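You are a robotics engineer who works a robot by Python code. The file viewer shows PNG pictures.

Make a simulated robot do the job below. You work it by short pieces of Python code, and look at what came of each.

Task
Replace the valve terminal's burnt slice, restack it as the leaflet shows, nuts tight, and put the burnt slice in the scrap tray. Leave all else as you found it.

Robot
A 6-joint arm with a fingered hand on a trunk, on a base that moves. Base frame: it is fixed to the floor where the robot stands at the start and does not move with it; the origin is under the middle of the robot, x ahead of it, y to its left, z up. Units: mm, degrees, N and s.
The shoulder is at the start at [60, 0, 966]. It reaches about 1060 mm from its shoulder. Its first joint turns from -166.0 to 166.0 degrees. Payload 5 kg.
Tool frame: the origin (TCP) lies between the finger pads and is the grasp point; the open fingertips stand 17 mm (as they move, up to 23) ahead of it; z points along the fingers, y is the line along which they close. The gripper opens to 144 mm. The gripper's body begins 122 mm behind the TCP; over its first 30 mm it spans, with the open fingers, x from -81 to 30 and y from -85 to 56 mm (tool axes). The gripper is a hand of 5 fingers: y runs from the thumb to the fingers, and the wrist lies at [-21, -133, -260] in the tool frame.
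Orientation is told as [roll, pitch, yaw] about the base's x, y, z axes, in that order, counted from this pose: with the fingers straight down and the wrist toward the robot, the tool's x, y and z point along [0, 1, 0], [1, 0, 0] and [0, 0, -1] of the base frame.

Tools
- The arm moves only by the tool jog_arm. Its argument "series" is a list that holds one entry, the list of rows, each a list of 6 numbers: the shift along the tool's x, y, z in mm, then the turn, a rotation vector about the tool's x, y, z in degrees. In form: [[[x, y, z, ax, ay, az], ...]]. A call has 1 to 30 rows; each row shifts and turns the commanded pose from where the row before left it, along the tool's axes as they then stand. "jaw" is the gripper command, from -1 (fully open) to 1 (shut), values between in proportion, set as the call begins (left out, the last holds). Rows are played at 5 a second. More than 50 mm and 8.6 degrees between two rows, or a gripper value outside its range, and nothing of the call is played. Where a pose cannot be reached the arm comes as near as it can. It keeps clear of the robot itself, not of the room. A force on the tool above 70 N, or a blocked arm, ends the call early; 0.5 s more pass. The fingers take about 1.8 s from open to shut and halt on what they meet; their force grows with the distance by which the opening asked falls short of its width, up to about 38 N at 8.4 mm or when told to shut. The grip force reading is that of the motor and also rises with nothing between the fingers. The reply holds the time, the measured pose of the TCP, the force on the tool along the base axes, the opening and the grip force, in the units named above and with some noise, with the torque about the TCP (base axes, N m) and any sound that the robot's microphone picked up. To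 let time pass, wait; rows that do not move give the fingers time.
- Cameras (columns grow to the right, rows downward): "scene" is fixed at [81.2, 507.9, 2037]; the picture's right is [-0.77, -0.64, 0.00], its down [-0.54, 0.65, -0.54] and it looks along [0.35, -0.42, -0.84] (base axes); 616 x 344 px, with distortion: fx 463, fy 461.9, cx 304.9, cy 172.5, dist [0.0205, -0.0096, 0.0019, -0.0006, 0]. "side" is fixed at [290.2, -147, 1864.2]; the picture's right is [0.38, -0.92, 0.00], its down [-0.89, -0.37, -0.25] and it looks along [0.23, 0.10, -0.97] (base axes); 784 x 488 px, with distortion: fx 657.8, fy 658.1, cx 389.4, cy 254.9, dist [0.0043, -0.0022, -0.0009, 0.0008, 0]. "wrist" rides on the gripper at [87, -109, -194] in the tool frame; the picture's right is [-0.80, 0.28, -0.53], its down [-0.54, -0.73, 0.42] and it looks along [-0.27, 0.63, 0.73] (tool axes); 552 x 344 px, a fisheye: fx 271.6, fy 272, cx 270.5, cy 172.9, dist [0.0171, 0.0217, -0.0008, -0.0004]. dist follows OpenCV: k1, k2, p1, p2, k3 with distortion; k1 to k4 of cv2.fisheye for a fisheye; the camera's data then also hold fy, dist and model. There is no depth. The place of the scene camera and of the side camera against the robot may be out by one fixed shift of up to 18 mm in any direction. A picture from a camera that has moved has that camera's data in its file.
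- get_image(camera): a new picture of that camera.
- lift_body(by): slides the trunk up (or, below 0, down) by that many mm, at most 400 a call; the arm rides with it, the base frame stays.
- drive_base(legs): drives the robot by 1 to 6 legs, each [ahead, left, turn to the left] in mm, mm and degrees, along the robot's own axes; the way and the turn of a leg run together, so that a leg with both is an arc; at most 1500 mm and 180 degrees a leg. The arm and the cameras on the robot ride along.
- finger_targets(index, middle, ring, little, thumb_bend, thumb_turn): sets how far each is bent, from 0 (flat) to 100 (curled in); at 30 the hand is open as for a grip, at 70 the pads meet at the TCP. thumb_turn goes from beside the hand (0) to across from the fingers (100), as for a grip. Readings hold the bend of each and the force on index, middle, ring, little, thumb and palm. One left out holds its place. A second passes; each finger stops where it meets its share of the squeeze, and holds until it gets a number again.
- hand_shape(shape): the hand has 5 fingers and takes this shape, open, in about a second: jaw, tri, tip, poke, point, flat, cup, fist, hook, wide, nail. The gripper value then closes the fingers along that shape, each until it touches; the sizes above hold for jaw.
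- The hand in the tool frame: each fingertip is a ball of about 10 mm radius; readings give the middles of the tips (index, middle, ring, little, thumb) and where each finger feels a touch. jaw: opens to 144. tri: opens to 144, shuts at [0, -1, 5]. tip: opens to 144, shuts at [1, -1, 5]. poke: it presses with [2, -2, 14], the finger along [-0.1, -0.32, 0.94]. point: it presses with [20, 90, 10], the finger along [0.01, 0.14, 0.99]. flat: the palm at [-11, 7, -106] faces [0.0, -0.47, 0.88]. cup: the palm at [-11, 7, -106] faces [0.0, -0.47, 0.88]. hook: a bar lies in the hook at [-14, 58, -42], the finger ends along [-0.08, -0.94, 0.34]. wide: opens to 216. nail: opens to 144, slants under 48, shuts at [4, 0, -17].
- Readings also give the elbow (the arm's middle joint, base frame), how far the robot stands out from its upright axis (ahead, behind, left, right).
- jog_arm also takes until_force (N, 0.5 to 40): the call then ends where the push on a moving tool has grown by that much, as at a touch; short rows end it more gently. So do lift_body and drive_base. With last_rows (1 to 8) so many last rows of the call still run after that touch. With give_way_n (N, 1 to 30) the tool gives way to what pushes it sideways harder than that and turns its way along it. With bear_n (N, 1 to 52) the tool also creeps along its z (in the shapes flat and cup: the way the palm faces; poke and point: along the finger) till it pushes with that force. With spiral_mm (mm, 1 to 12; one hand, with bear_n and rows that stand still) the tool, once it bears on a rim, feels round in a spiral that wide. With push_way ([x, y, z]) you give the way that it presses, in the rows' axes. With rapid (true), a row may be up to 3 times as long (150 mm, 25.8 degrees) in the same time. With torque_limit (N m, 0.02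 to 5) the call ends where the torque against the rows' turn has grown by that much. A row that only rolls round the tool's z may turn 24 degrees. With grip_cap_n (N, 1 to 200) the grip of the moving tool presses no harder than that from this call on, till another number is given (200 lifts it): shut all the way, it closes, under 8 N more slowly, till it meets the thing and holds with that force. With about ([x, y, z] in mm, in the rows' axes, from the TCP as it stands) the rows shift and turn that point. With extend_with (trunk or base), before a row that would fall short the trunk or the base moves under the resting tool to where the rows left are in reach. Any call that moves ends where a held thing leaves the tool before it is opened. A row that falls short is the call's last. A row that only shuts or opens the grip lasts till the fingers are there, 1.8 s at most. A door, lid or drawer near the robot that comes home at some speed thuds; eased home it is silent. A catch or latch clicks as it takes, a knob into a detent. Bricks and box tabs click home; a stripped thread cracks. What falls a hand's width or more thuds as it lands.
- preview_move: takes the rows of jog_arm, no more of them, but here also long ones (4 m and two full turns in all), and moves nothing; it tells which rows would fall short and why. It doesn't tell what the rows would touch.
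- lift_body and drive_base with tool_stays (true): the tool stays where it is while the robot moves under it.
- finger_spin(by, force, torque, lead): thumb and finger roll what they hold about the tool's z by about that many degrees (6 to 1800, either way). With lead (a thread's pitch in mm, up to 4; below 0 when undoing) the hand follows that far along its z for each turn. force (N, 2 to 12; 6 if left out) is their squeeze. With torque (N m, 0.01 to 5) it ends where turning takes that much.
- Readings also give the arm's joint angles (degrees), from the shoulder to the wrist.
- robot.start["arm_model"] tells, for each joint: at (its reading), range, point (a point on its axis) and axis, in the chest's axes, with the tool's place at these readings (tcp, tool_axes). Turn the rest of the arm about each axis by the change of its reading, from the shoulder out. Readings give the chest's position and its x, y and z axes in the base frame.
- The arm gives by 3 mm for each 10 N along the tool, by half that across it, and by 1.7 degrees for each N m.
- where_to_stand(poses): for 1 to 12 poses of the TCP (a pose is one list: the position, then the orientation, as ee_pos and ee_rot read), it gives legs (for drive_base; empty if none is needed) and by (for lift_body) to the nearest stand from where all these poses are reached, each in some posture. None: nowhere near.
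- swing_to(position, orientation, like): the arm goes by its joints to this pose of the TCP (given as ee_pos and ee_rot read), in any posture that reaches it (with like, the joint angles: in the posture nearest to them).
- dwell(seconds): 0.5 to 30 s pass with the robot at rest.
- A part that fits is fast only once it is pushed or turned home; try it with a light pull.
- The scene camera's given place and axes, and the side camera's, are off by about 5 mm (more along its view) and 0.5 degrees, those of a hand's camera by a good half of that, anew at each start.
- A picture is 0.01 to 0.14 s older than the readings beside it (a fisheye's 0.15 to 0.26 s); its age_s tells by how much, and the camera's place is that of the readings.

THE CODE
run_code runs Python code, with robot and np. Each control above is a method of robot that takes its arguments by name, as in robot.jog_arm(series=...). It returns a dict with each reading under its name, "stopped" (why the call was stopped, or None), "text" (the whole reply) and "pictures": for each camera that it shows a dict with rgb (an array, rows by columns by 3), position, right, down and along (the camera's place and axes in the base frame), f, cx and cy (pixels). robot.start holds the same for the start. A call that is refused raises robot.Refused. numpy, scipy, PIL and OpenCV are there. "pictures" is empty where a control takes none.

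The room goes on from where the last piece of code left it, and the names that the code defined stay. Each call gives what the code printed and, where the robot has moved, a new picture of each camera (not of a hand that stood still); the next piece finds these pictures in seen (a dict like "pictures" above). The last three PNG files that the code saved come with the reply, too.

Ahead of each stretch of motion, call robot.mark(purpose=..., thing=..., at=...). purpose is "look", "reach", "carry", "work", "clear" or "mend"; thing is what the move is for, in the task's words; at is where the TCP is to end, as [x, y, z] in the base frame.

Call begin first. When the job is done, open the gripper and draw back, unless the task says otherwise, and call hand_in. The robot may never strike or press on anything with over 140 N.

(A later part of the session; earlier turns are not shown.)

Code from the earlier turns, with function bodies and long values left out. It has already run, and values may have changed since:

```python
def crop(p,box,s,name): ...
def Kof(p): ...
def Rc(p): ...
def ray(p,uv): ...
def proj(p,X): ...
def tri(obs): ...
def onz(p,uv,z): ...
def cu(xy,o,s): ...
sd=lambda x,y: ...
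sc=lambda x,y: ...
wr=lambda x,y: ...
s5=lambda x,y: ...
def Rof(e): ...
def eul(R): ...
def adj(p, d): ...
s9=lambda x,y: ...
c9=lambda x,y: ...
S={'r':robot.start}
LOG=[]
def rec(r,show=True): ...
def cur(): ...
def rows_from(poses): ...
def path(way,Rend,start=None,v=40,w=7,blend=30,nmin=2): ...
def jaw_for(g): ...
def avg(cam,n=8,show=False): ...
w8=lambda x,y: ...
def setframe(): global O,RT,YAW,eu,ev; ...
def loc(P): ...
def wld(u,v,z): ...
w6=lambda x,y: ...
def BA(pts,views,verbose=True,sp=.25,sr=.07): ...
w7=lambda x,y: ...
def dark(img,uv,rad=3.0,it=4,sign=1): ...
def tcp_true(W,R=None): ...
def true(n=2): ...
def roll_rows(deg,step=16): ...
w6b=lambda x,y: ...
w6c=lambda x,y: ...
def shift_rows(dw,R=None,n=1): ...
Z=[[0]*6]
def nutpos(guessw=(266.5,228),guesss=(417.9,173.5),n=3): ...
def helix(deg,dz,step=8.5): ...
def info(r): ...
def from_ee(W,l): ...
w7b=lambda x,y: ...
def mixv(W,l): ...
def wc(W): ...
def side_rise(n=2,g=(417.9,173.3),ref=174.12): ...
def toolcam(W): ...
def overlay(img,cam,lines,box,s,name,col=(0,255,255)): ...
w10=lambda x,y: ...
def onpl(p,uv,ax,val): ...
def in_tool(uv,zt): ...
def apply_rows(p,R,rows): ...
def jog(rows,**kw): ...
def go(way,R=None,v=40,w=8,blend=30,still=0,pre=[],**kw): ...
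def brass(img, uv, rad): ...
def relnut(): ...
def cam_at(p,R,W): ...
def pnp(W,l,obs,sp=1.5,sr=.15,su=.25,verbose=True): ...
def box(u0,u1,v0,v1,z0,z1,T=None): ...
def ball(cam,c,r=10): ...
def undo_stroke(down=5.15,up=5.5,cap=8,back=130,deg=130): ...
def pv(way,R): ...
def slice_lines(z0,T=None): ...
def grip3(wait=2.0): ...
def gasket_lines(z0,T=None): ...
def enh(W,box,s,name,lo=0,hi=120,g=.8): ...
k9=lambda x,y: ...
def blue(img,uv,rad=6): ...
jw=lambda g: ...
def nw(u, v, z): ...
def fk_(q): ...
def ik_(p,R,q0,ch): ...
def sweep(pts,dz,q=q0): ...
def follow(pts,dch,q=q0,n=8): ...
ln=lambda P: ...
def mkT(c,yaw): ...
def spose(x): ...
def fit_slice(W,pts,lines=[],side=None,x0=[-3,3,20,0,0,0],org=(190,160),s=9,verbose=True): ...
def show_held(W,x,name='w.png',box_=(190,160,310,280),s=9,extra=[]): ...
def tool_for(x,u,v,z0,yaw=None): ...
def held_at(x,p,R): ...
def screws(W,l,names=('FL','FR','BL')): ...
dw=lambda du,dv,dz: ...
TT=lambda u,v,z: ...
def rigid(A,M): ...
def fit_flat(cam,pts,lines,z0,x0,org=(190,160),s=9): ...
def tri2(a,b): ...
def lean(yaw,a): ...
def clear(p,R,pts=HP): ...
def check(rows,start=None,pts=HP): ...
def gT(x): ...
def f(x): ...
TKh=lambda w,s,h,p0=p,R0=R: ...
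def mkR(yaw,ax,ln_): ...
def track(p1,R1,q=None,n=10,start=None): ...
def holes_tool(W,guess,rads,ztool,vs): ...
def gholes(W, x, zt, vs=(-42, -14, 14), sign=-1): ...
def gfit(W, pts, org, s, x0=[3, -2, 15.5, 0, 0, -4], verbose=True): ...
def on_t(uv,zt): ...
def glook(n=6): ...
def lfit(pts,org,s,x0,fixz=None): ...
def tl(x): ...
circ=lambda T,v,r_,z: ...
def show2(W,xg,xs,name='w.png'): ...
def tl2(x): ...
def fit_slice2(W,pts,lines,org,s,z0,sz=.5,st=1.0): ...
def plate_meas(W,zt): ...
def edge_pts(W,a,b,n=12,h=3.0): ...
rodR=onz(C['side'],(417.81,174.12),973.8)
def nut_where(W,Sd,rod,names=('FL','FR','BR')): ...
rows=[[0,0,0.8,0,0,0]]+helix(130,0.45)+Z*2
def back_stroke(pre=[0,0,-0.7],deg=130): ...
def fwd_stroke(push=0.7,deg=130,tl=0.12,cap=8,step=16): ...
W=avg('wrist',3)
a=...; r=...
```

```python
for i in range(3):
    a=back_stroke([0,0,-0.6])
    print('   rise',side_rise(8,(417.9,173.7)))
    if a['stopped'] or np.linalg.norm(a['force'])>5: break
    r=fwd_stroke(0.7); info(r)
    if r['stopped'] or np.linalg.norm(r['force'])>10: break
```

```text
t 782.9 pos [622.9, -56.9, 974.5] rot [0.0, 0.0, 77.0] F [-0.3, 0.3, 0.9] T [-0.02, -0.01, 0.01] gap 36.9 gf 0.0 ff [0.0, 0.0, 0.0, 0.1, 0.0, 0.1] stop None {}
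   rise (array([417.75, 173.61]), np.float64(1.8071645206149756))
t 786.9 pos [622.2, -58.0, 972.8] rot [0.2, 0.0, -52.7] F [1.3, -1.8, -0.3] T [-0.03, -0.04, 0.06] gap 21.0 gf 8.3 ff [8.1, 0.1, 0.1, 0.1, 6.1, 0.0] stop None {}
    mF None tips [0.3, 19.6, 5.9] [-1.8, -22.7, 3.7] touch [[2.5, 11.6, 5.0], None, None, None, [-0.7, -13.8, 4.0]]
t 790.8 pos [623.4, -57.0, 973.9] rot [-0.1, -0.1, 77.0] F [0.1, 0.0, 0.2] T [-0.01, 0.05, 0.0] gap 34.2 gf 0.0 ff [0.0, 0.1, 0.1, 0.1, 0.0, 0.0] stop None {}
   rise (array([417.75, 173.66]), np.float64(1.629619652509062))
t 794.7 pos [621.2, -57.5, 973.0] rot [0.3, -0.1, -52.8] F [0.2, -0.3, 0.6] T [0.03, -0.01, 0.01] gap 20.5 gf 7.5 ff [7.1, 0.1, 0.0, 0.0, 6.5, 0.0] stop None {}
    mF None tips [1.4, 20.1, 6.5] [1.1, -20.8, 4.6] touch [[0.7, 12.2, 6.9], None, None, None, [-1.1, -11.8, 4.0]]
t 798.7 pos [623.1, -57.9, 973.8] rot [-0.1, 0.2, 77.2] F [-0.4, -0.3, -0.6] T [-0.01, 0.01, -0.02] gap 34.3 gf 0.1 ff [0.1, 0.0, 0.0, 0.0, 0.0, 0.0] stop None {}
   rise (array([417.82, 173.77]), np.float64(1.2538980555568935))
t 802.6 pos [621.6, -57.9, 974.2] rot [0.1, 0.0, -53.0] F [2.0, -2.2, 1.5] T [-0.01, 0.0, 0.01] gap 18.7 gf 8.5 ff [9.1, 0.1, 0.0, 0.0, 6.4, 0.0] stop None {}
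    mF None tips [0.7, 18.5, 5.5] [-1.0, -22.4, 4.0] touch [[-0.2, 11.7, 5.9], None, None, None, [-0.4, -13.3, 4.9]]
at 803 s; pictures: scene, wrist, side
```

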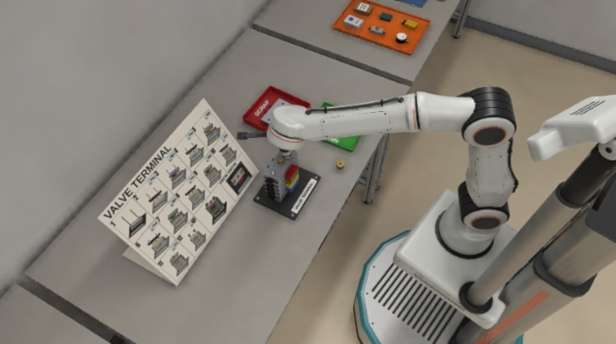

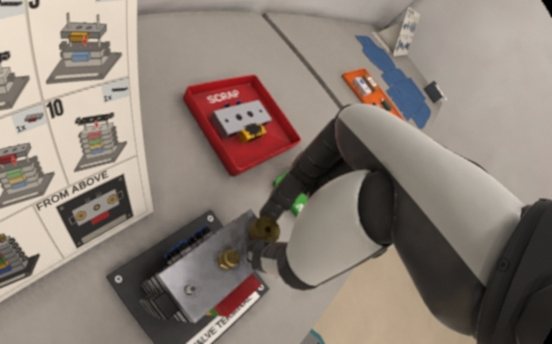

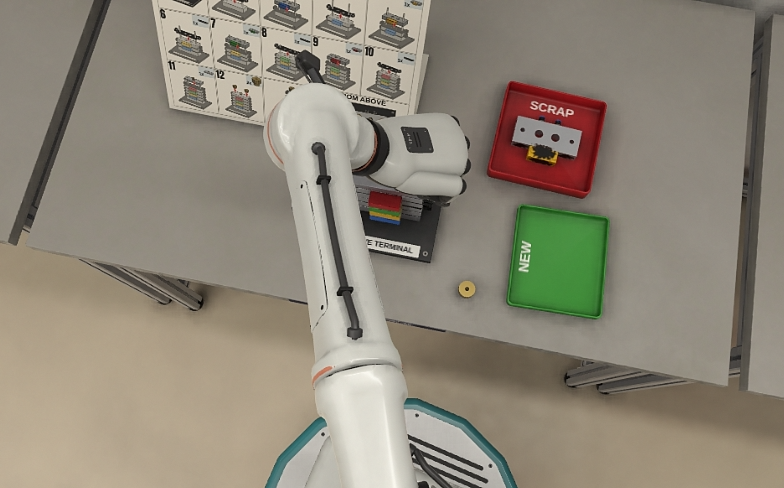

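```python
for i in range(3):
    a=back_stroke([0,0,-0.6])
    print('   rise',side_rise(8,(417.9,173.9)))
    if a['stopped'] or np.linalg.norm(a['force'])>5: break
    r=fwd_stroke(0.7,tl=0.10); info(r)
    if r['stopped'] or np.linalg.norm(r['force'])>10 or r['wrist_torque'][2]>0.09: break
```

```text
t 806.4 pos [622.9, -58.8, 972.4] rot [-0.1, 0.3, 77.4] F [-0.2, -0.6, -0.4] T [0.01, 0.0, 0.0] gap 36.1 gf 0.1 ff [0.0, 0.1, 0.0, 0.1, 0.1, 0.1] stop None {}
   rise (array([417.73, 173.93]), np.float64(0.6830527548620322))
t 810.1 pos [622.2, -56.4, 973.2] rot [0.1, 0.1, -52.8] F [1.5, -1.3, 0.0] T [0.03, 0.0, 0.06] gap 19.9 gf 8.3 ff [7.4, 0.1, 0.0, 0.1, 6.4, 0.0] stop None {}
    mF None tips [0.8, 19.0, 6.0] [-0.4, -21.3, 3.4] touch [[0.2, 12.3, 5.6], None, None, None, [0.7, -12.0, 4.0]]
t 814.0 pos [622.4, -56.7, 973.5] rot [-0.1, 0.0, 77.2] F [-0.6, 1.0, 0.1] T [-0.02, 0.03, 0.02] gap 35.2 gf 0.0 ff [0.1, 0.0, 0.0, 0.0, 0.0, 0.0] stop None {}
   rise (array([417.74, 174.17]), np.float64(-0.159170818860043))
t 818.0 pos [622.0, -58.1, 973.2] rot [0.1, 0.1, -52.9] F [0.7, -1.1, -0.1] T [0.01, -0.03, 0.03] gap 21.4 gf 7.6 ff [7.3, 0.0, 0.1, 0.0, 6.1, 0.0] stop None {}
    mF None tips [1.1, 19.6, 6.0] [0.3, -21.5, 3.3] touch [[-1.2, 11.2, 5.7], None, None, None, [2.1, -13.0, 4.4]]
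t 821.8 pos [622.1, -57.9, 973.6] rot [0.0, 0.0, 77.3] F [-0.5, 0.4, 0.4] T [-0.01, 0.01, -0.02] gap 35.2 gf 0.0 ff [0.0, 0.0, 0.0, 0.1, 0.0, 0.0] stop None {}
   rise (array([417.86, 174.57]), np.float64(-1.5974511199536214))
t 825.3 pos [622.0, -57.7, 973.5] rot [0.3, -0.1, -52.6] F [0.6, -0.8, -0.1] T [0.04, 0.0, 0.02] gap 18.3 gf 8.0 ff [8.4, 0.0, 0.1, 0.0, 7.6, 0.0] stop None {}
    mF None tips [1.8, 19.3, 6.3] [-1.0, -22.2, 3.6] touch [[-0.7, 13.3, 6.2], None, None, None, [1.0, -13.2, 3.7]]
at 825 s; pictures: scene, wrist, side
```

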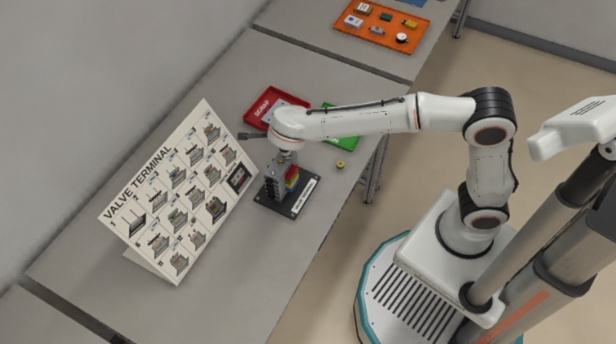

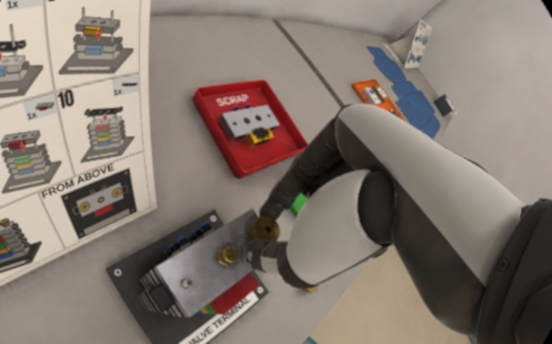

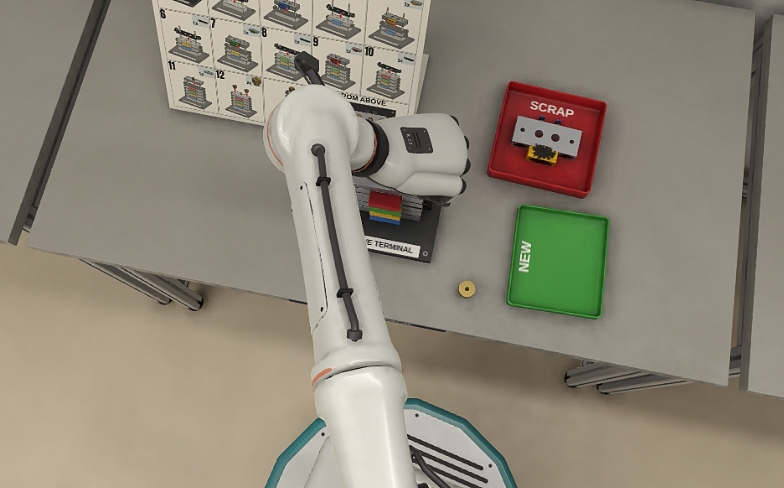

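```python
a=jog(Z+[[0,0,-0.7,0,0,0]]+roll_rows(-130,20)+Z,jaw=jaw_for(35))
W=avg('wrist',8); Sd=avg('side',10); enh(W,(215,180,325,290),8,'w.png',0,220); crop(Sd,(380,140,460,210),12,'s.png')
Xn,pp,RR=nut_where(W,Sd,rodR)
r=jog(Z+[[0,0,0.7,0,0,0]]+roll_rows(130,14)+Z*2,jaw=1,grip_cap_n=8,torque_limit=0.10); info(r)
```

```text
t 829.4 pos [622.5, -58.2, 973.3] rot [0.1, -0.1, 77.3] F [-0.3, -0.1, -0.2] T [-0.01, 0.06, 0.03] gap 37.3 gf 0.1 ff [0.0, 0.1, 0.0, 0.0, 0.1, 0.1] stop None {}
pnp corr [ 0.87 -1.08 -1.03 -0.05 -0.05  0.05] res [ 0.03  0.13 -0.05  0.06  0.03 -0.13]
h [267.02 227.97] side [417.78 174.57] tri [ -0.03 -42.41 973.4 ] [[-0.6, -0.4], [0.3, -0.3]] in tool [ 1.26  1.23 -1.13] tcp [  0.61 -44.04 972.27]
wrist only [-0.6  -1.41  1.47]  side only [-1.27 -0.14  1.47]  tri [ 0.01 -0.45 -0.4 ]
t 833.8 pos [621.5, -57.7, 973.2] rot [0.2, 0.0, -52.1] F [-0.4, -2.8, -0.6] T [-0.01, -0.03, 0.16] gap 21.3 gf 7.8 ff [8.8, 0.0, 0.0, 0.0, 8.4, 0.0] stop stopped in row 15: the torque grew by the amount asked; the commanded pose is now the measured one {}
    mF [-2.31, -2.9, 1.62] tips [1.7, 20.0, 5.8] [-2.3, -20.7, 4.4] touch [[-1.1, 12.2, 5.5], None, None, None, [0.8, -11.9, 4.6]]
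at 834 s; pictures: scene, wrist, side, w.png, s.png
```

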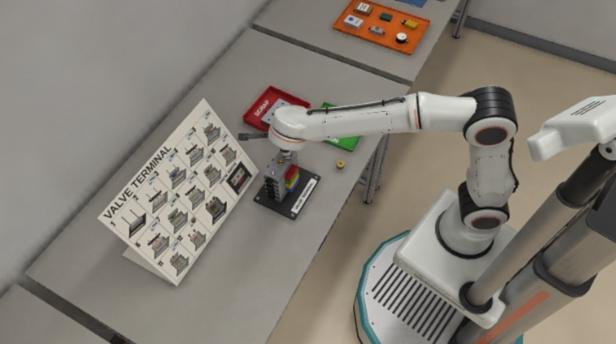

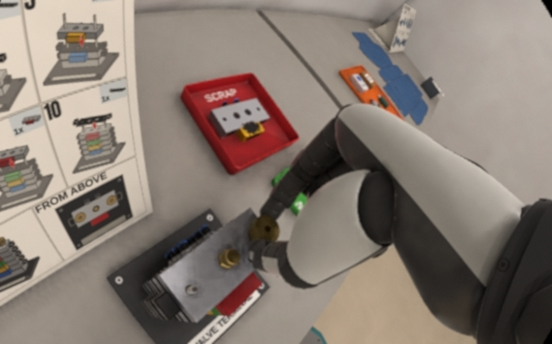

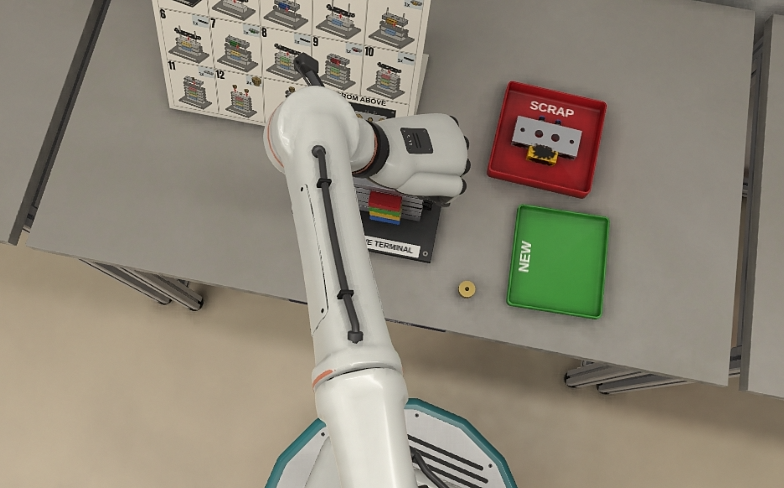

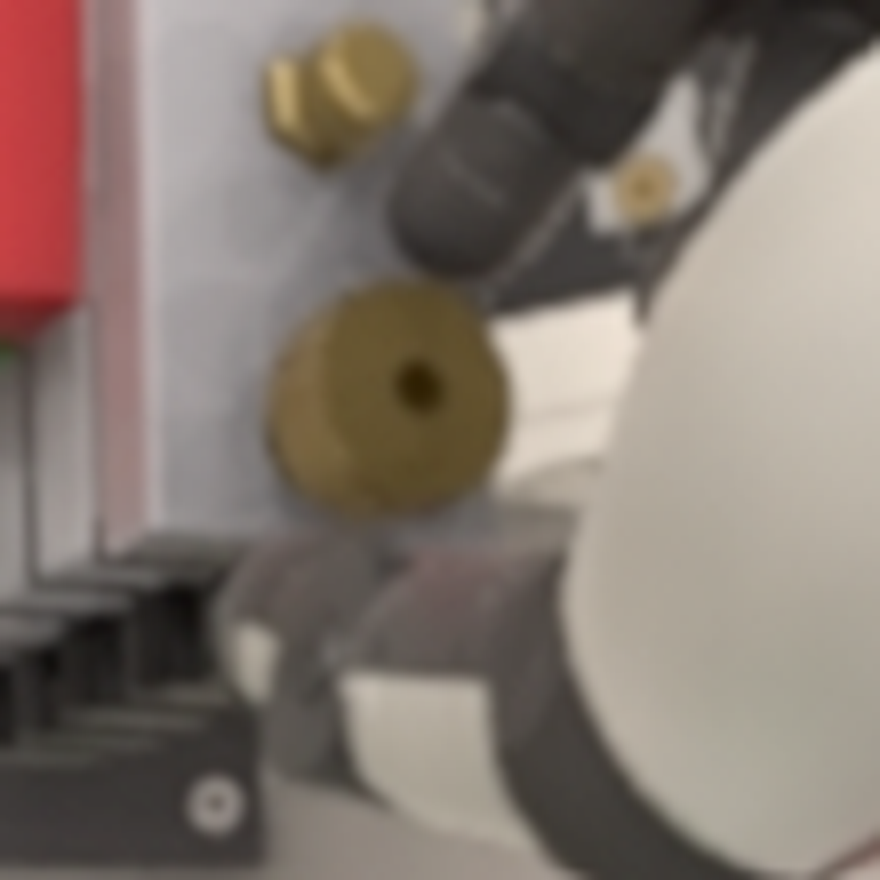

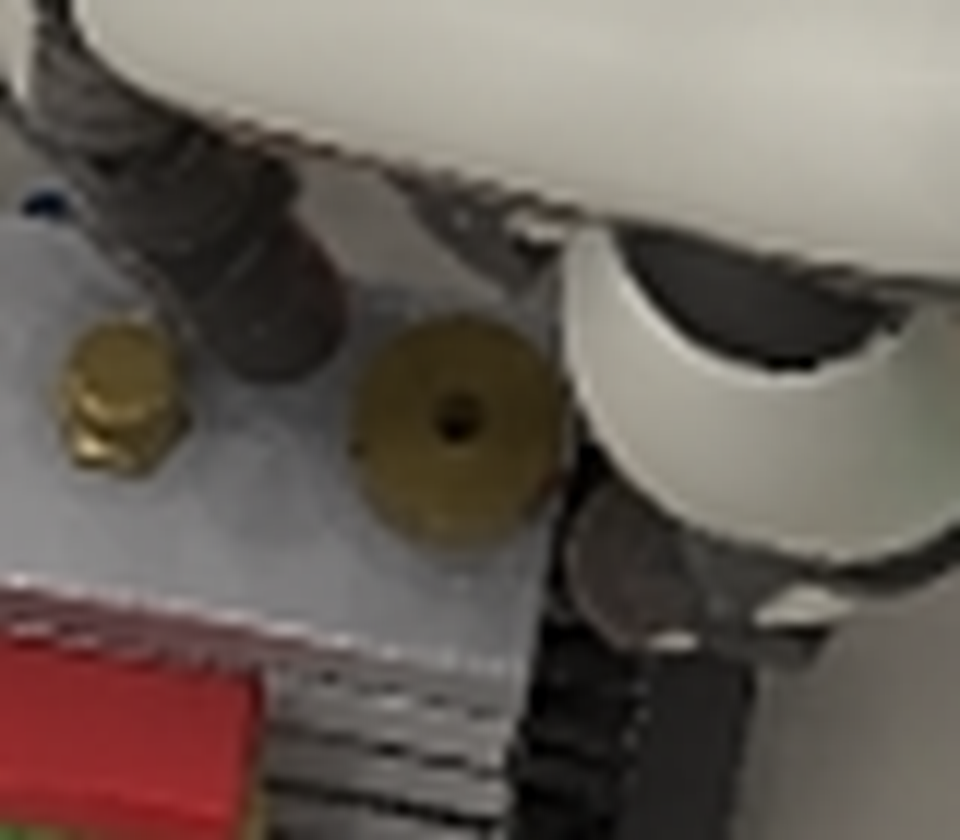

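```python
a=jog(Z+[[0,0,-0.3,0,0,0]]+roll_rows(-90,20),jaw=jaw_for(35))
r=jog(Z*2+[[0,0,0,0,0,5]]*6+Z*2,jaw=1,grip_cap_n=12,torque_limit=0.30); info(r); print(r['text'][:700])
W=avg('wrist',3); enh(W,(215,180,325,290),8,'w.png',0,220)
```

```text
t 837.0 pos [621.7, -56.7, 974.2] rot [-0.2, -0.6, 37.8] F [-1.7, 0.5, 0.0] T [-0.01, -0.02, -0.01] gap 34.5 gf 0.0 ff [0.1, 0.0, 0.0, 0.0, 0.0, 0.0] stop None {}
t 839.9 pos [622.2, -55.5, 972.8] rot [0.6, -0.6, 7.8] F [1.1, 0.1, 0.0] T [-0.02, -0.02, 0.05] gap 19.4 gf 12.3 ff [9.5, 0.1, 0.0, 0.1, 8.0, 0.1] stop None {}
    mF [1.21, 0.59, 0.16] tips [0.4, 18.9, 6.7] [1.0, -21.3, 4.3] touch [[0.9, 11.5, 5.7], None, None, None, [1.6, -11.9, 4.1]]
time: 839.9
ee_pos: [622.2, -55.5, 972.8]
ee_rot: [0.6, -0.6, 7.8]
force: [1.1, 0.1, 0.0]
mean force: [1.21, 0.59, 0.16]
wrist_torque: [-0.02, -0.02, 0.05]
finger_gap: 19.4
grasp_force: 12.3
shape: tip
bend: [64.0, 100.0, 100.0, 100.0, 64.0, 100.0]
finger forces: [9.5, 0.1, 0.0, 0.1, 8.0, 0.1]
fingertips: [[0.4, 18.9, 6.7], [-11.9, -3.0, -82.3], [-34.4, -6.2, -93.2], [-51.6, -8.0, -100.3], [1.0, -21.3, 4.3]]
touch: [[0.9, 11.5, 5.7], -, -, -, [1.6, -11.9, 4.1]]
joint angles: [-22.0, -5.3, 0.0, 113.2, -24.7, 41.8, 12.3]
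elbow: [117.2, -251.1, 1320.8]
joints allow a turn about the tool's z of: [130.0, -130.0]
trunk travel left (down, up): [-375.0, 215.0]
robot x, y, heading: [51.6, -255.0, -0.
at 840 s; pictures: scene, wrist, side, w.png
```

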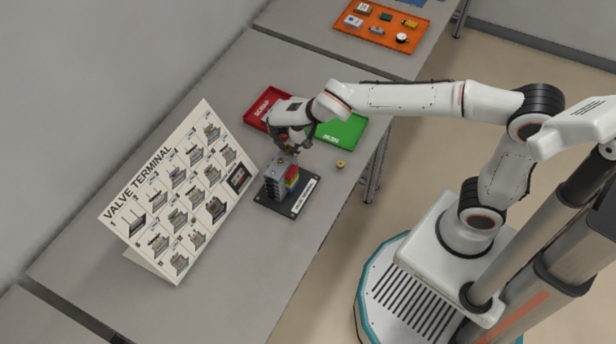

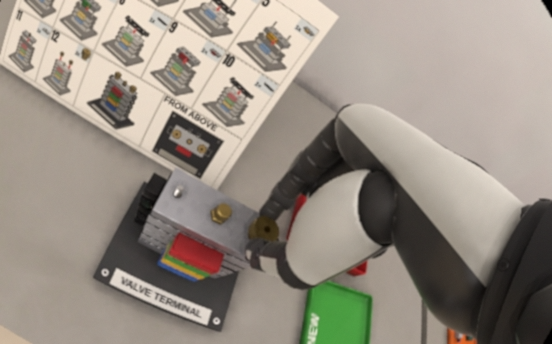

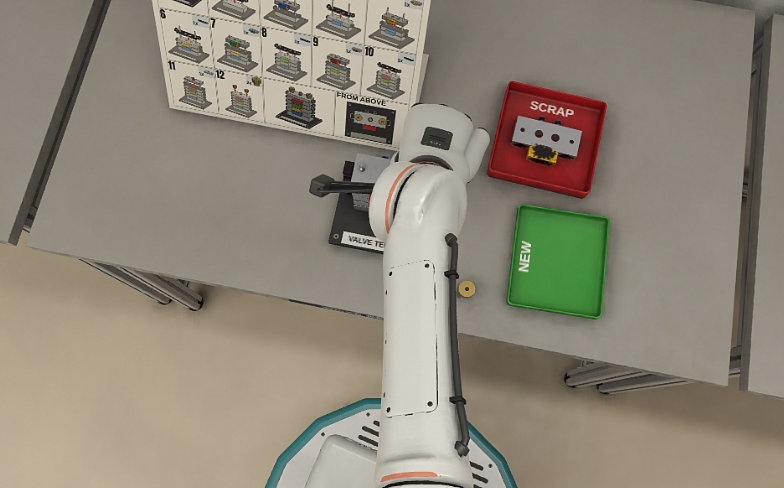

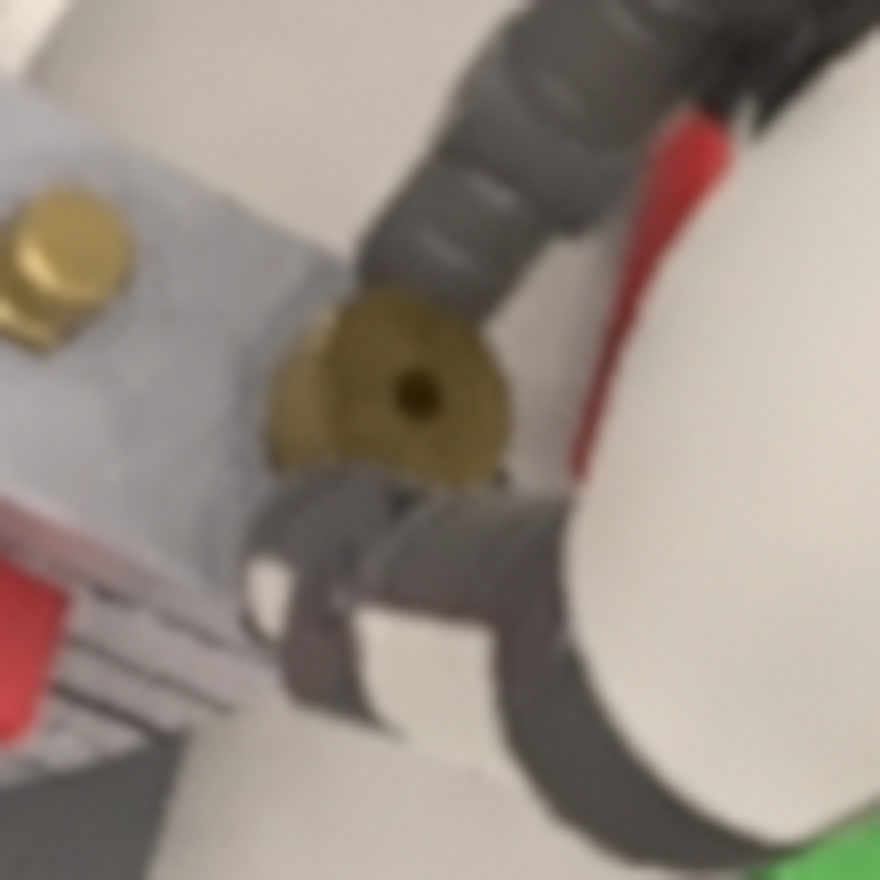

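```python
r=jog([[0,0,0,0,0,4]]+[[0,0,0,0,0,8]]*7+Z*2,torque_limit=0.22); info(r)
W=avg('wrist',3); enh(W,(215,180,325,290),8,'w.png',0,220)
print([(l['time'],l['ee_rot'][2],l['wrist_torque'],l['finger forces'][0],l['finger forces'][4]) for l in LOG if l.get('shape')=='tip' and l['time']<205 and l.get('touch')][:14])
```

```text
t 842.4 pos [622.3, -55.3, 972.9] rot [0.6, 0.1, -52.0] F [1.3, 0.2, 0.3] T [-0.02, -0.09, 0.17] gap 20.2 gf 11.2 ff [12.5, 0.0, 0.1, 0.1, 10.9, 0.0] stop None {}
    mF [2.21, -0.09, 1.07] tips [0.4, 18.9, 6.7] [-1.4, -21.1, 4.0] touch [[-0.8, 11.8, 5.7], None, None, None, [0.6, -12.1, 3.6]]
[(75.2, 80.9, [-0.03, 0.02, 0.03], 0.6, 1.8), (75.7, 81.0, [0.0, -0.01, 0.0], 6.2, 7.0), (76.2, 81.0, [-0.03, -0.01, -0.04], 1.1, 2.1), (77.5, 80.9, [-0.03, -0.02, 0.0], 8.2, 9.0), (176.6, 72.0, [-0.19, 0.18, 0.09], 13.0, 9.5), (177.2, 72.0, [0.06, -0.02, -0.02], 16.1, 11.7), (177.7, 72.0, [0.11, 0.0, 0.01], 15.0, 10.5), (179.3, 72.0, [0.0, 0.0, -0.05], 10.1, 6.7), (180.6, 71.9, [0.01, 0.01, 0.01], 9.3, 6.2), (190.6, 71.8, [0.05, 0.02, -0.03], 10.3, 6.7), (200.1, 77.1, [0.02, 0.0, -0.05], 7.9, 5.5)]
at 842 s; pictures: scene, wrist, side, w.png
```

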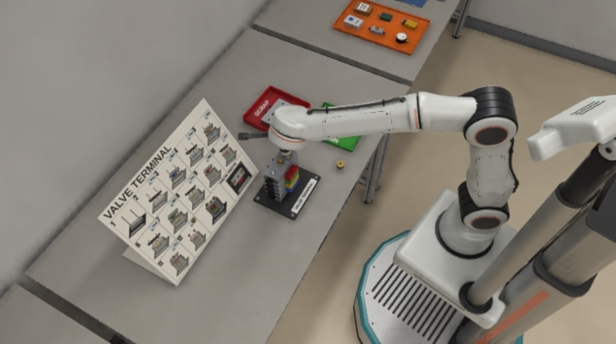

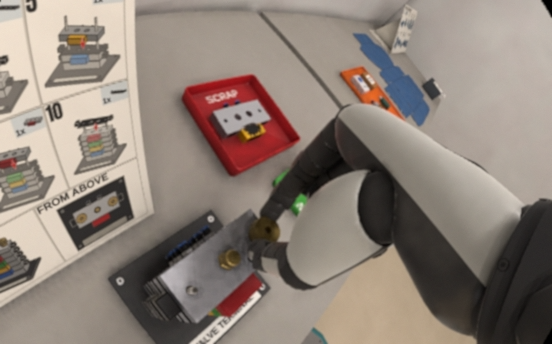

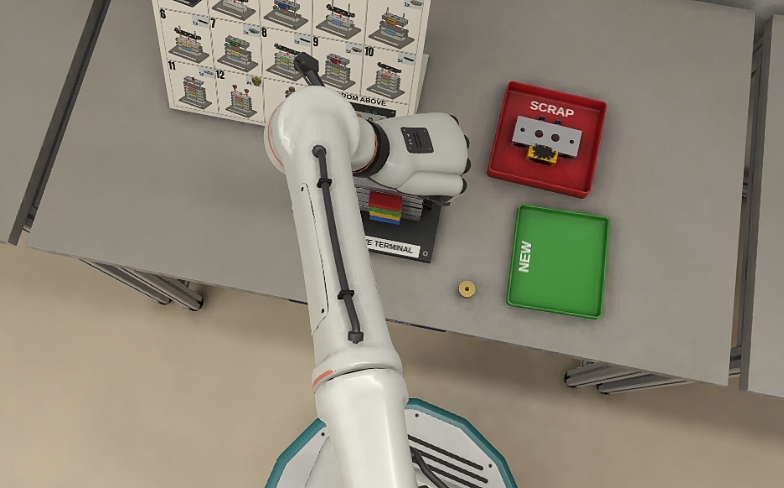

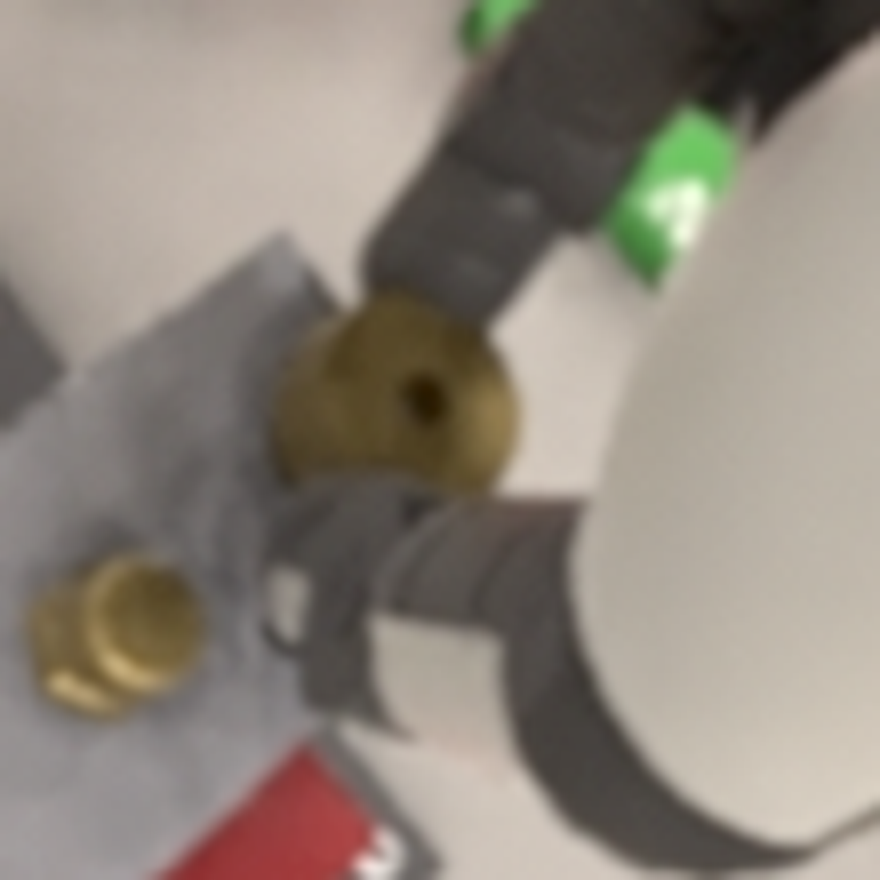

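```python
a=jog(Z+[[0,0,-0.3,0,0,0]]+roll_rows(-100,20),jaw=jaw_for(35))
W1=avg('wrist',6)
r=rec(robot.finger_spin(by=80,force=12,torque=0.25,lead=1.0)); print(r['text'][:1200]); S['cmd']=cur()
W=avg('wrist',3); enh(W,(215,180,325,290),8,'w.png',0,220)
```

```text
t 845.7 pos [621.7, -57.2, 973.8] rot [-0.2, -0.3, 47.6] F [0.5, 0.1, -0.3] T [0.0, 0.02, 0.01] gap 37.6 gf 0.3 ff [0.0, 0.0, 0.0, 0.0, 0.1, 0.0] stop None {}
t 864.1 pos [620.4, -56.8, 972.8] rot [0.3, -0.6, 47.5] F [0.0, 0.8, -0.2] T [0.01, -0.01, -0.02] gap 41.4 gf 0.0 ff [0.1, 0.1, 0.1, 0.0, 0.0, 0.1] stop the twist at the wrist rose to the torque asked for {}
time: 864.1
ee_pos: [620.4, -56.8, 972.8]
ee_rot: [0.3, -0.6, 47.5]
force: [0.0, 0.8, -0.2]
wrist_torque: [0.01, -0.01, -0.02]
finger_gap: 41.4
grasp_force: 0.0
shape: tip
bend: [58.0, 93.0, 95.0, 96.0, 59.0, 100.0]
finger forces: [0.1, 0.1, 0.1, 0.0, 0.0, 0.1]
fingertips: [[1.1, 30.3, 5.7], [-12.0, -6.2, -67.6], [-34.3, -10.5, -78.6], [-51.0, -10.8, -87.5], [0.0, -32.0, 4.5]]
joint angles: [-10.5, 0.0, 0.0, 107.7, 17.4, 52.9, -67.8]
elbow: [150.8, -244.7, 1321.5]
trunk travel left (down, up): [-375.0, 215.0]
robot x, y, heading: [51.7, -255.0, -0.2]
stands out: [657.0, 319.0, 319.0, 319.0]
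chest position: [51.1, -251.8, 965.6]
chest axes: [[1.0, 0.0, -0.0008], [0.0, 1.0, -0.0007], [0.0008, 0.0007, 1.0]]
fingers rolled: 57.0
strokes: 2
stopped: the twist at the wrist rose to the torque asked for
at 864 s; pictures: scene, wrist, side, w.png
```

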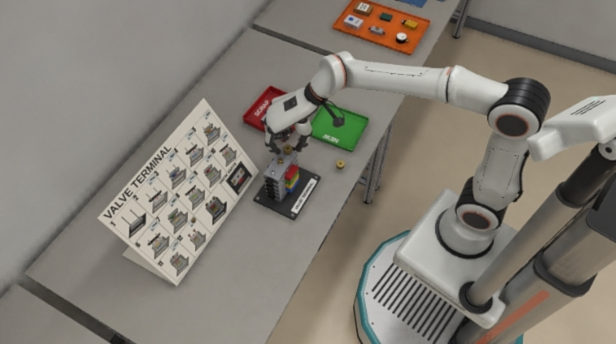

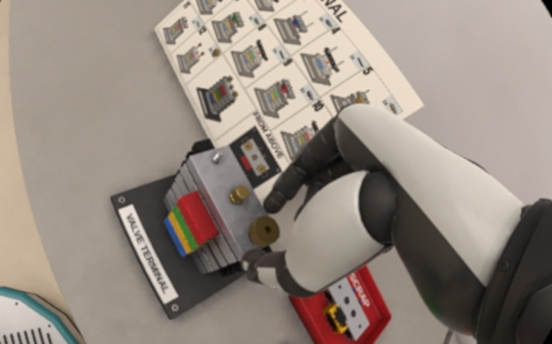

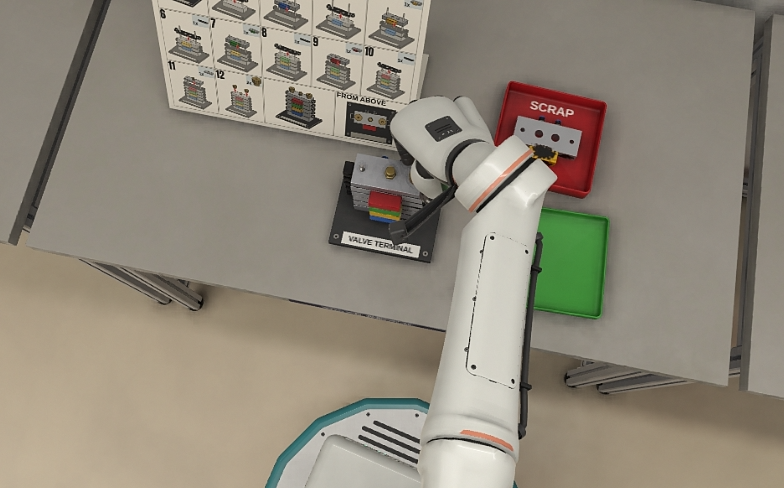

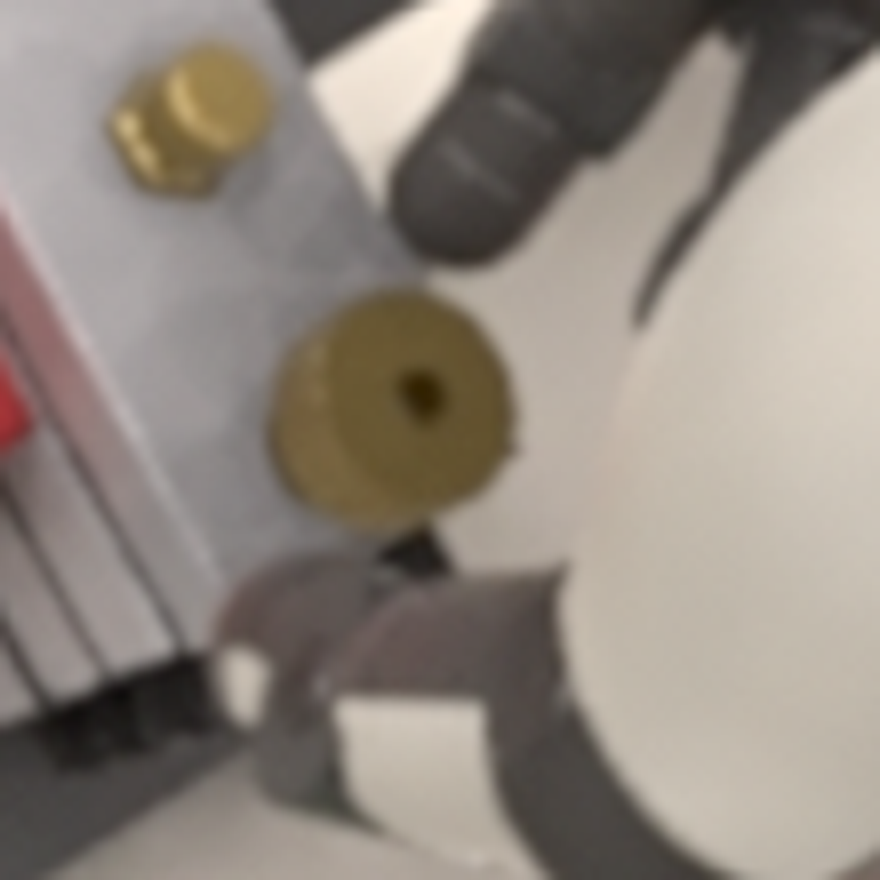

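```python
cN=wld(-122.3,-149.5,0); RN=Rof([0,0,47.5]); gN=cN-RN@[0.8,-0.8,0]+dw(0,1,0)
S['cmd']=cur(); l0=loc(cur()[0])
rows=path([wld(l0[0],l0[1],1010),wld(-75,-120,995),gN+[0,0,915],gN+[0,0,866]],RN,start=S['cmd'],v=28,w=5,blend=[14,50,40])
print(len(rows))
t_=robot.preview_move(series=[rows])['text']; print(t_[:60])
pq,Rq=S['cmd']
for row in rows:
    pq,Rq=apply_rows(pq,Rq,[row]); print(np.round(loc(pq)),end=' ')
if t_.startswith('every'):
    robot.mark(purpose='reach',thing='nut',at=[float(x) for x in gN+[0,0,838.3]])
    r=jog(rows+Z*2); info(r); print(r['fingertips'])
    W=avg('wrist',6); enh(W,(215,180,325,290),8,'w.png',0,220)
    Sd=avg('side',12); crop(Sd,(335,145,445,235),9,'s.png'); crop(robot.start['pictures']['side'],(335,145,445,235),9,'s0.png')
    tc=cam_at(np.zeros(3),np.eye(3),W); zt=S['cmd'][0][2]-841.5
    h=dark(W['rgb'],proj(tc,np.array([1,0,zt]))[0],rad=4.5,it=8); print(h,on_t(h,zt))
```

```text
13
every row is in reach
fingertips at the last pose, as now be
[ -2. -41. 980.] [ -2. -41. 998.] [ -15.  -55. 1007.] [ -32.  -73. 1004.] [ -49.  -92. 1000.] [ -66. -108.  992.] [ -81. -122.  978.] [ -95. -133.  960.] [-107. -140.  939.] [-116. -145.  916.] [-120. -148.  891.] [-121. -149.  874.] [-121. -149.  866.] t 867.2 pos [524.7, -184.7, 866.5] rot [0.0, 0.0, 47.3] F [-0.3, 0.7, 0.3] T [-0.04, -0.01, 0.02] gap 41.4 gf 0.0 ff [0.0, 0.0, 0.0, 0.2, 0.0, 0.1] stop None {}
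    mF [0.04, 0.12, -0.16] tips [1.1, 30.3, 5.7] [0.0, -32.0, 4.5] touch None
[[1.1, 30.3, 5.7], [-12.0, -6.2, -67.6], [-34.3, -10.5, -78.6], [-51.0, -10.8, -87.5], [0.0, -32.0, 4.5]]
[251.69 236.42] [ 1.57 -1.01 24.5 ]
at 867 s; pictures: scene, wrist, side, w.png, s.png, s0.png
```

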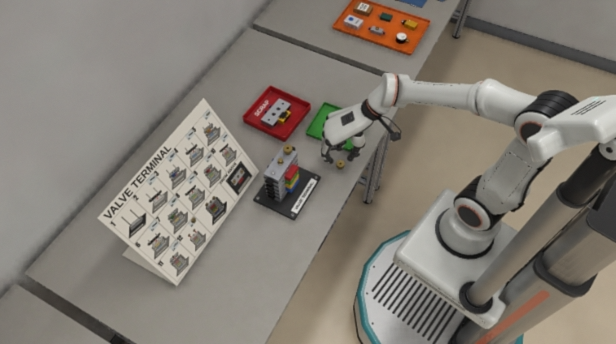

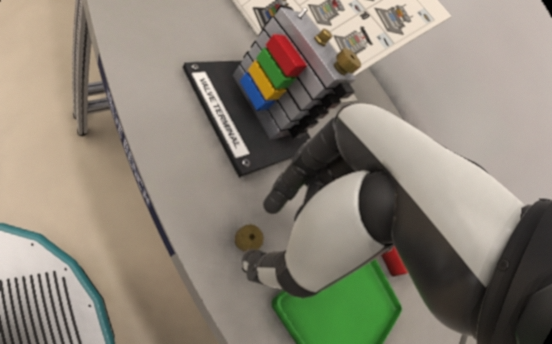

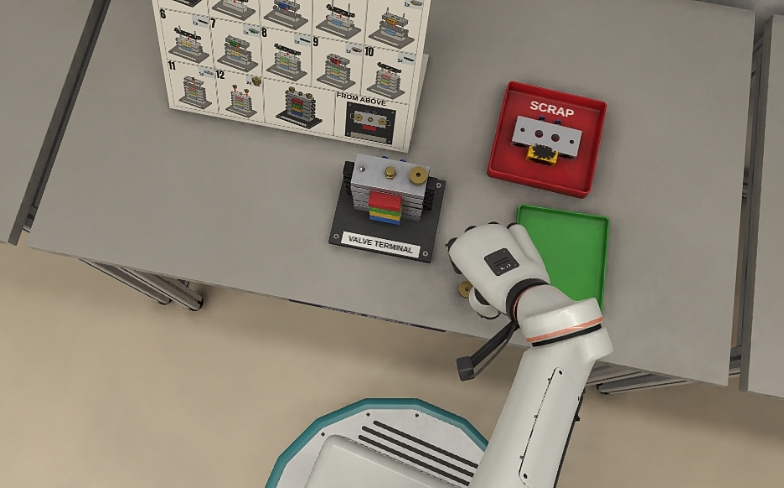

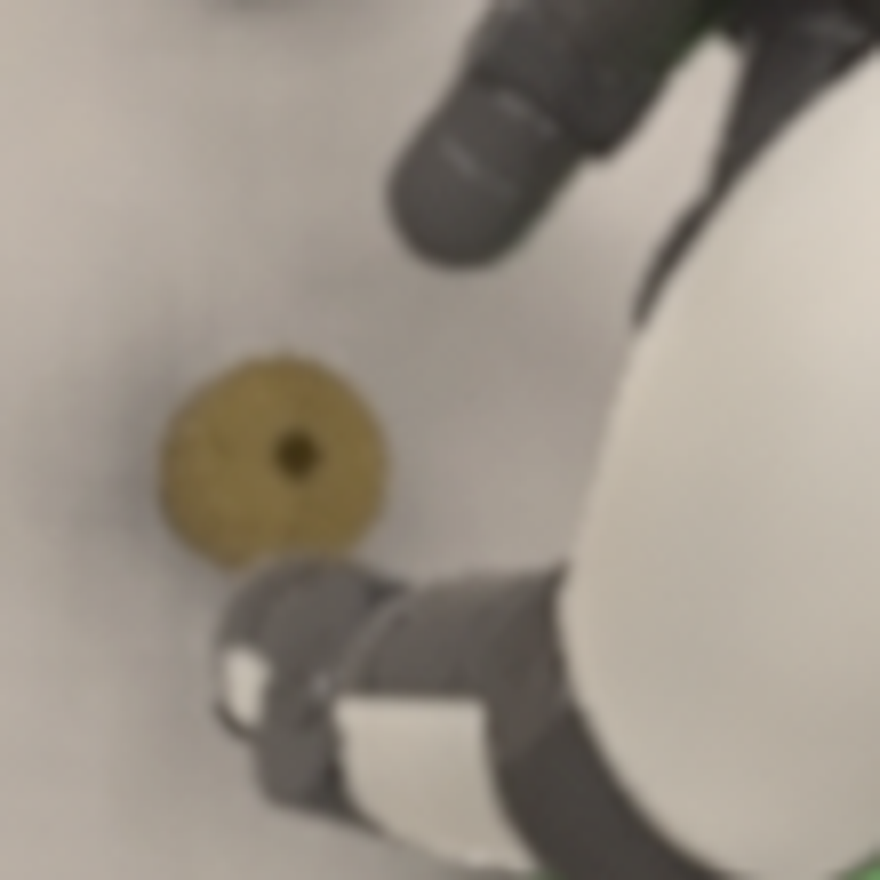

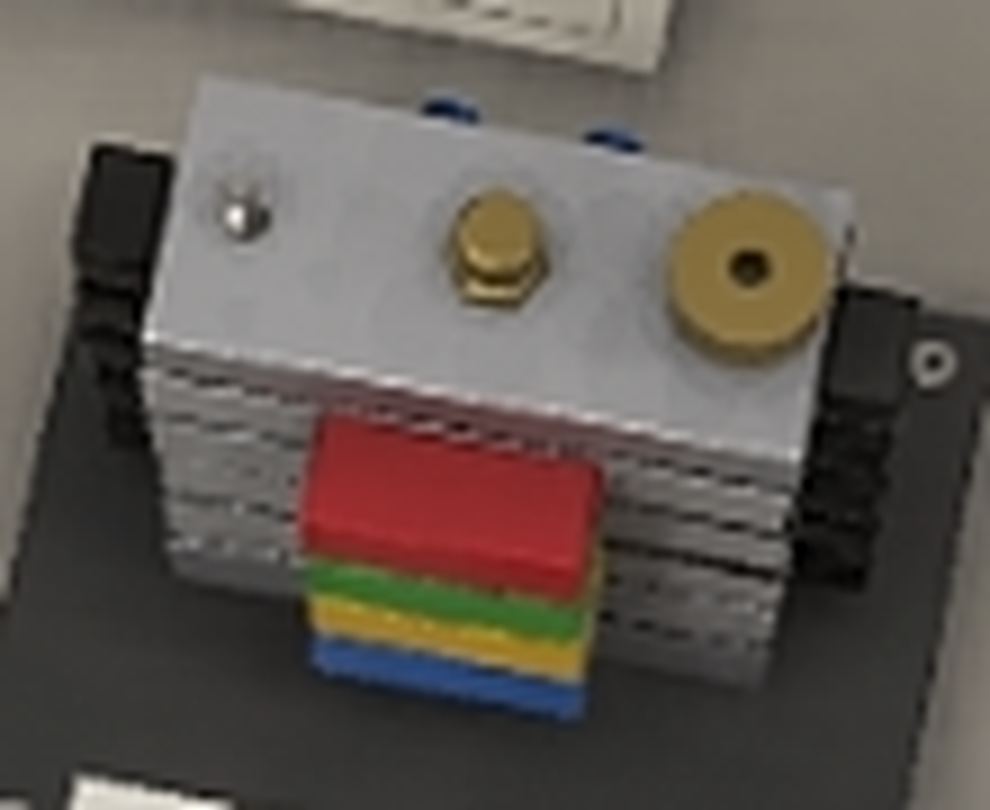

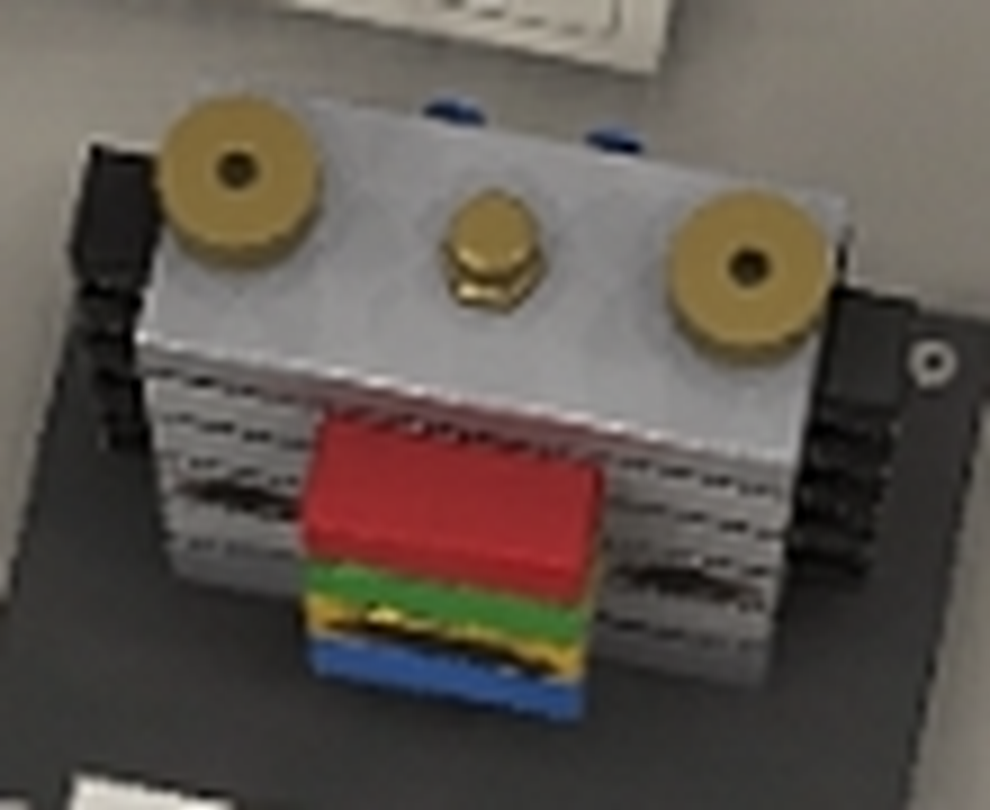

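```python
print(dark(Sd['rgb'],(417.8,174.2)),dark(robot.start['pictures']['side']['rgb'],(417.8,174.2)))
p,R=S['cmd']
t1=p+R@[0.7,0.2,0]
P=[(p,R)]+[(np.array([*(p+(t1-p)*f)[:2],z]),R) for f,z in((.6,861),(1,853),(1,845),(1,840.5),(1,838.7))]
r=jog(rows_from(P)+Z); info(r)
if np.linalg.norm(r['force'])<3:
    r=jog(Z*3,jaw=1,grip_cap_n=8); info(r)
    W0=avg('wrist',3); h0=dark(W0['rgb'],(267.5,229),rad=5,it=8); print(h0)
    if r['touch'] and r['touch'][0] and r['touch'][4]:
        robot.mark(purpose='carry',thing='nut',at=[float(x) for x in wld(0,42,975)])
        r=jog([[0,0,-2,0,0,0],[0,0,-5,0,0,0],[0,0,-7,0,0,0]]+Z*2); info(r)
W=avg('wrist',6); h=dark(W['rgb'],(267.5,229),rad=5,it=8); print(h)
enh(W,(235,200,295,260),12,'w.png',0,200)
```

```text
[417.84 174.2 ] [417.8  174.12]
t 868.5 pos [525.6, -185.8, 839.9] rot [0.0, 0.0, 47.3] F [-0.1, 0.9, -0.1] T [-0.06, -0.01, -0.01] gap 41.4 gf 0.1 ff [0.1, 0.1, 0.0, 0.0, 0.1, 0.1] stop None {}
    mF None tips [1.1, 30.3, 5.7] [0.0, -32.0, 4.5] touch None
t 870.6 pos [525.5, -185.7, 840.0] rot [0.0, 0.0, 47.3] F [-0.9, 0.5, -0.3] T [0.0, 0.01, 0.01] gap 21.7 gf 7.4 ff [7.3, 0.1, 0.1, 0.0, 7.4, 0.1] stop None {}
    mF [-0.02, -0.06, 0.12] tips [1.2, 17.9, 4.8] [-0.9, -22.1, 4.2] touch [[0.6, 10.9, 5.7], None, None, None, [-0.5, -13.5, 3.8]]
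[267.75 229.52]
t 872.7 pos [525.3, -183.8, 853.1] rot [0.0, 0.0, 47.3] F [-0.7, -0.2, -0.1] T [0.04, -0.01, 0.03] gap 21.7 gf 8.4 ff [7.3, 0.0, 0.0, 0.1, 7.2, 0.0] stop None {}
    mF [-0.22, 0.15, -0.37] tips [1.2, 17.9, 4.8] [-0.9, -22.1, 4.2] touch [[1.6, 11.3, 4.4], None, None, None, [-0.4, -12.6, 4.6]]
[267.74 229.46]
at 873 s; pictures: scene, wrist, side, w.png
```

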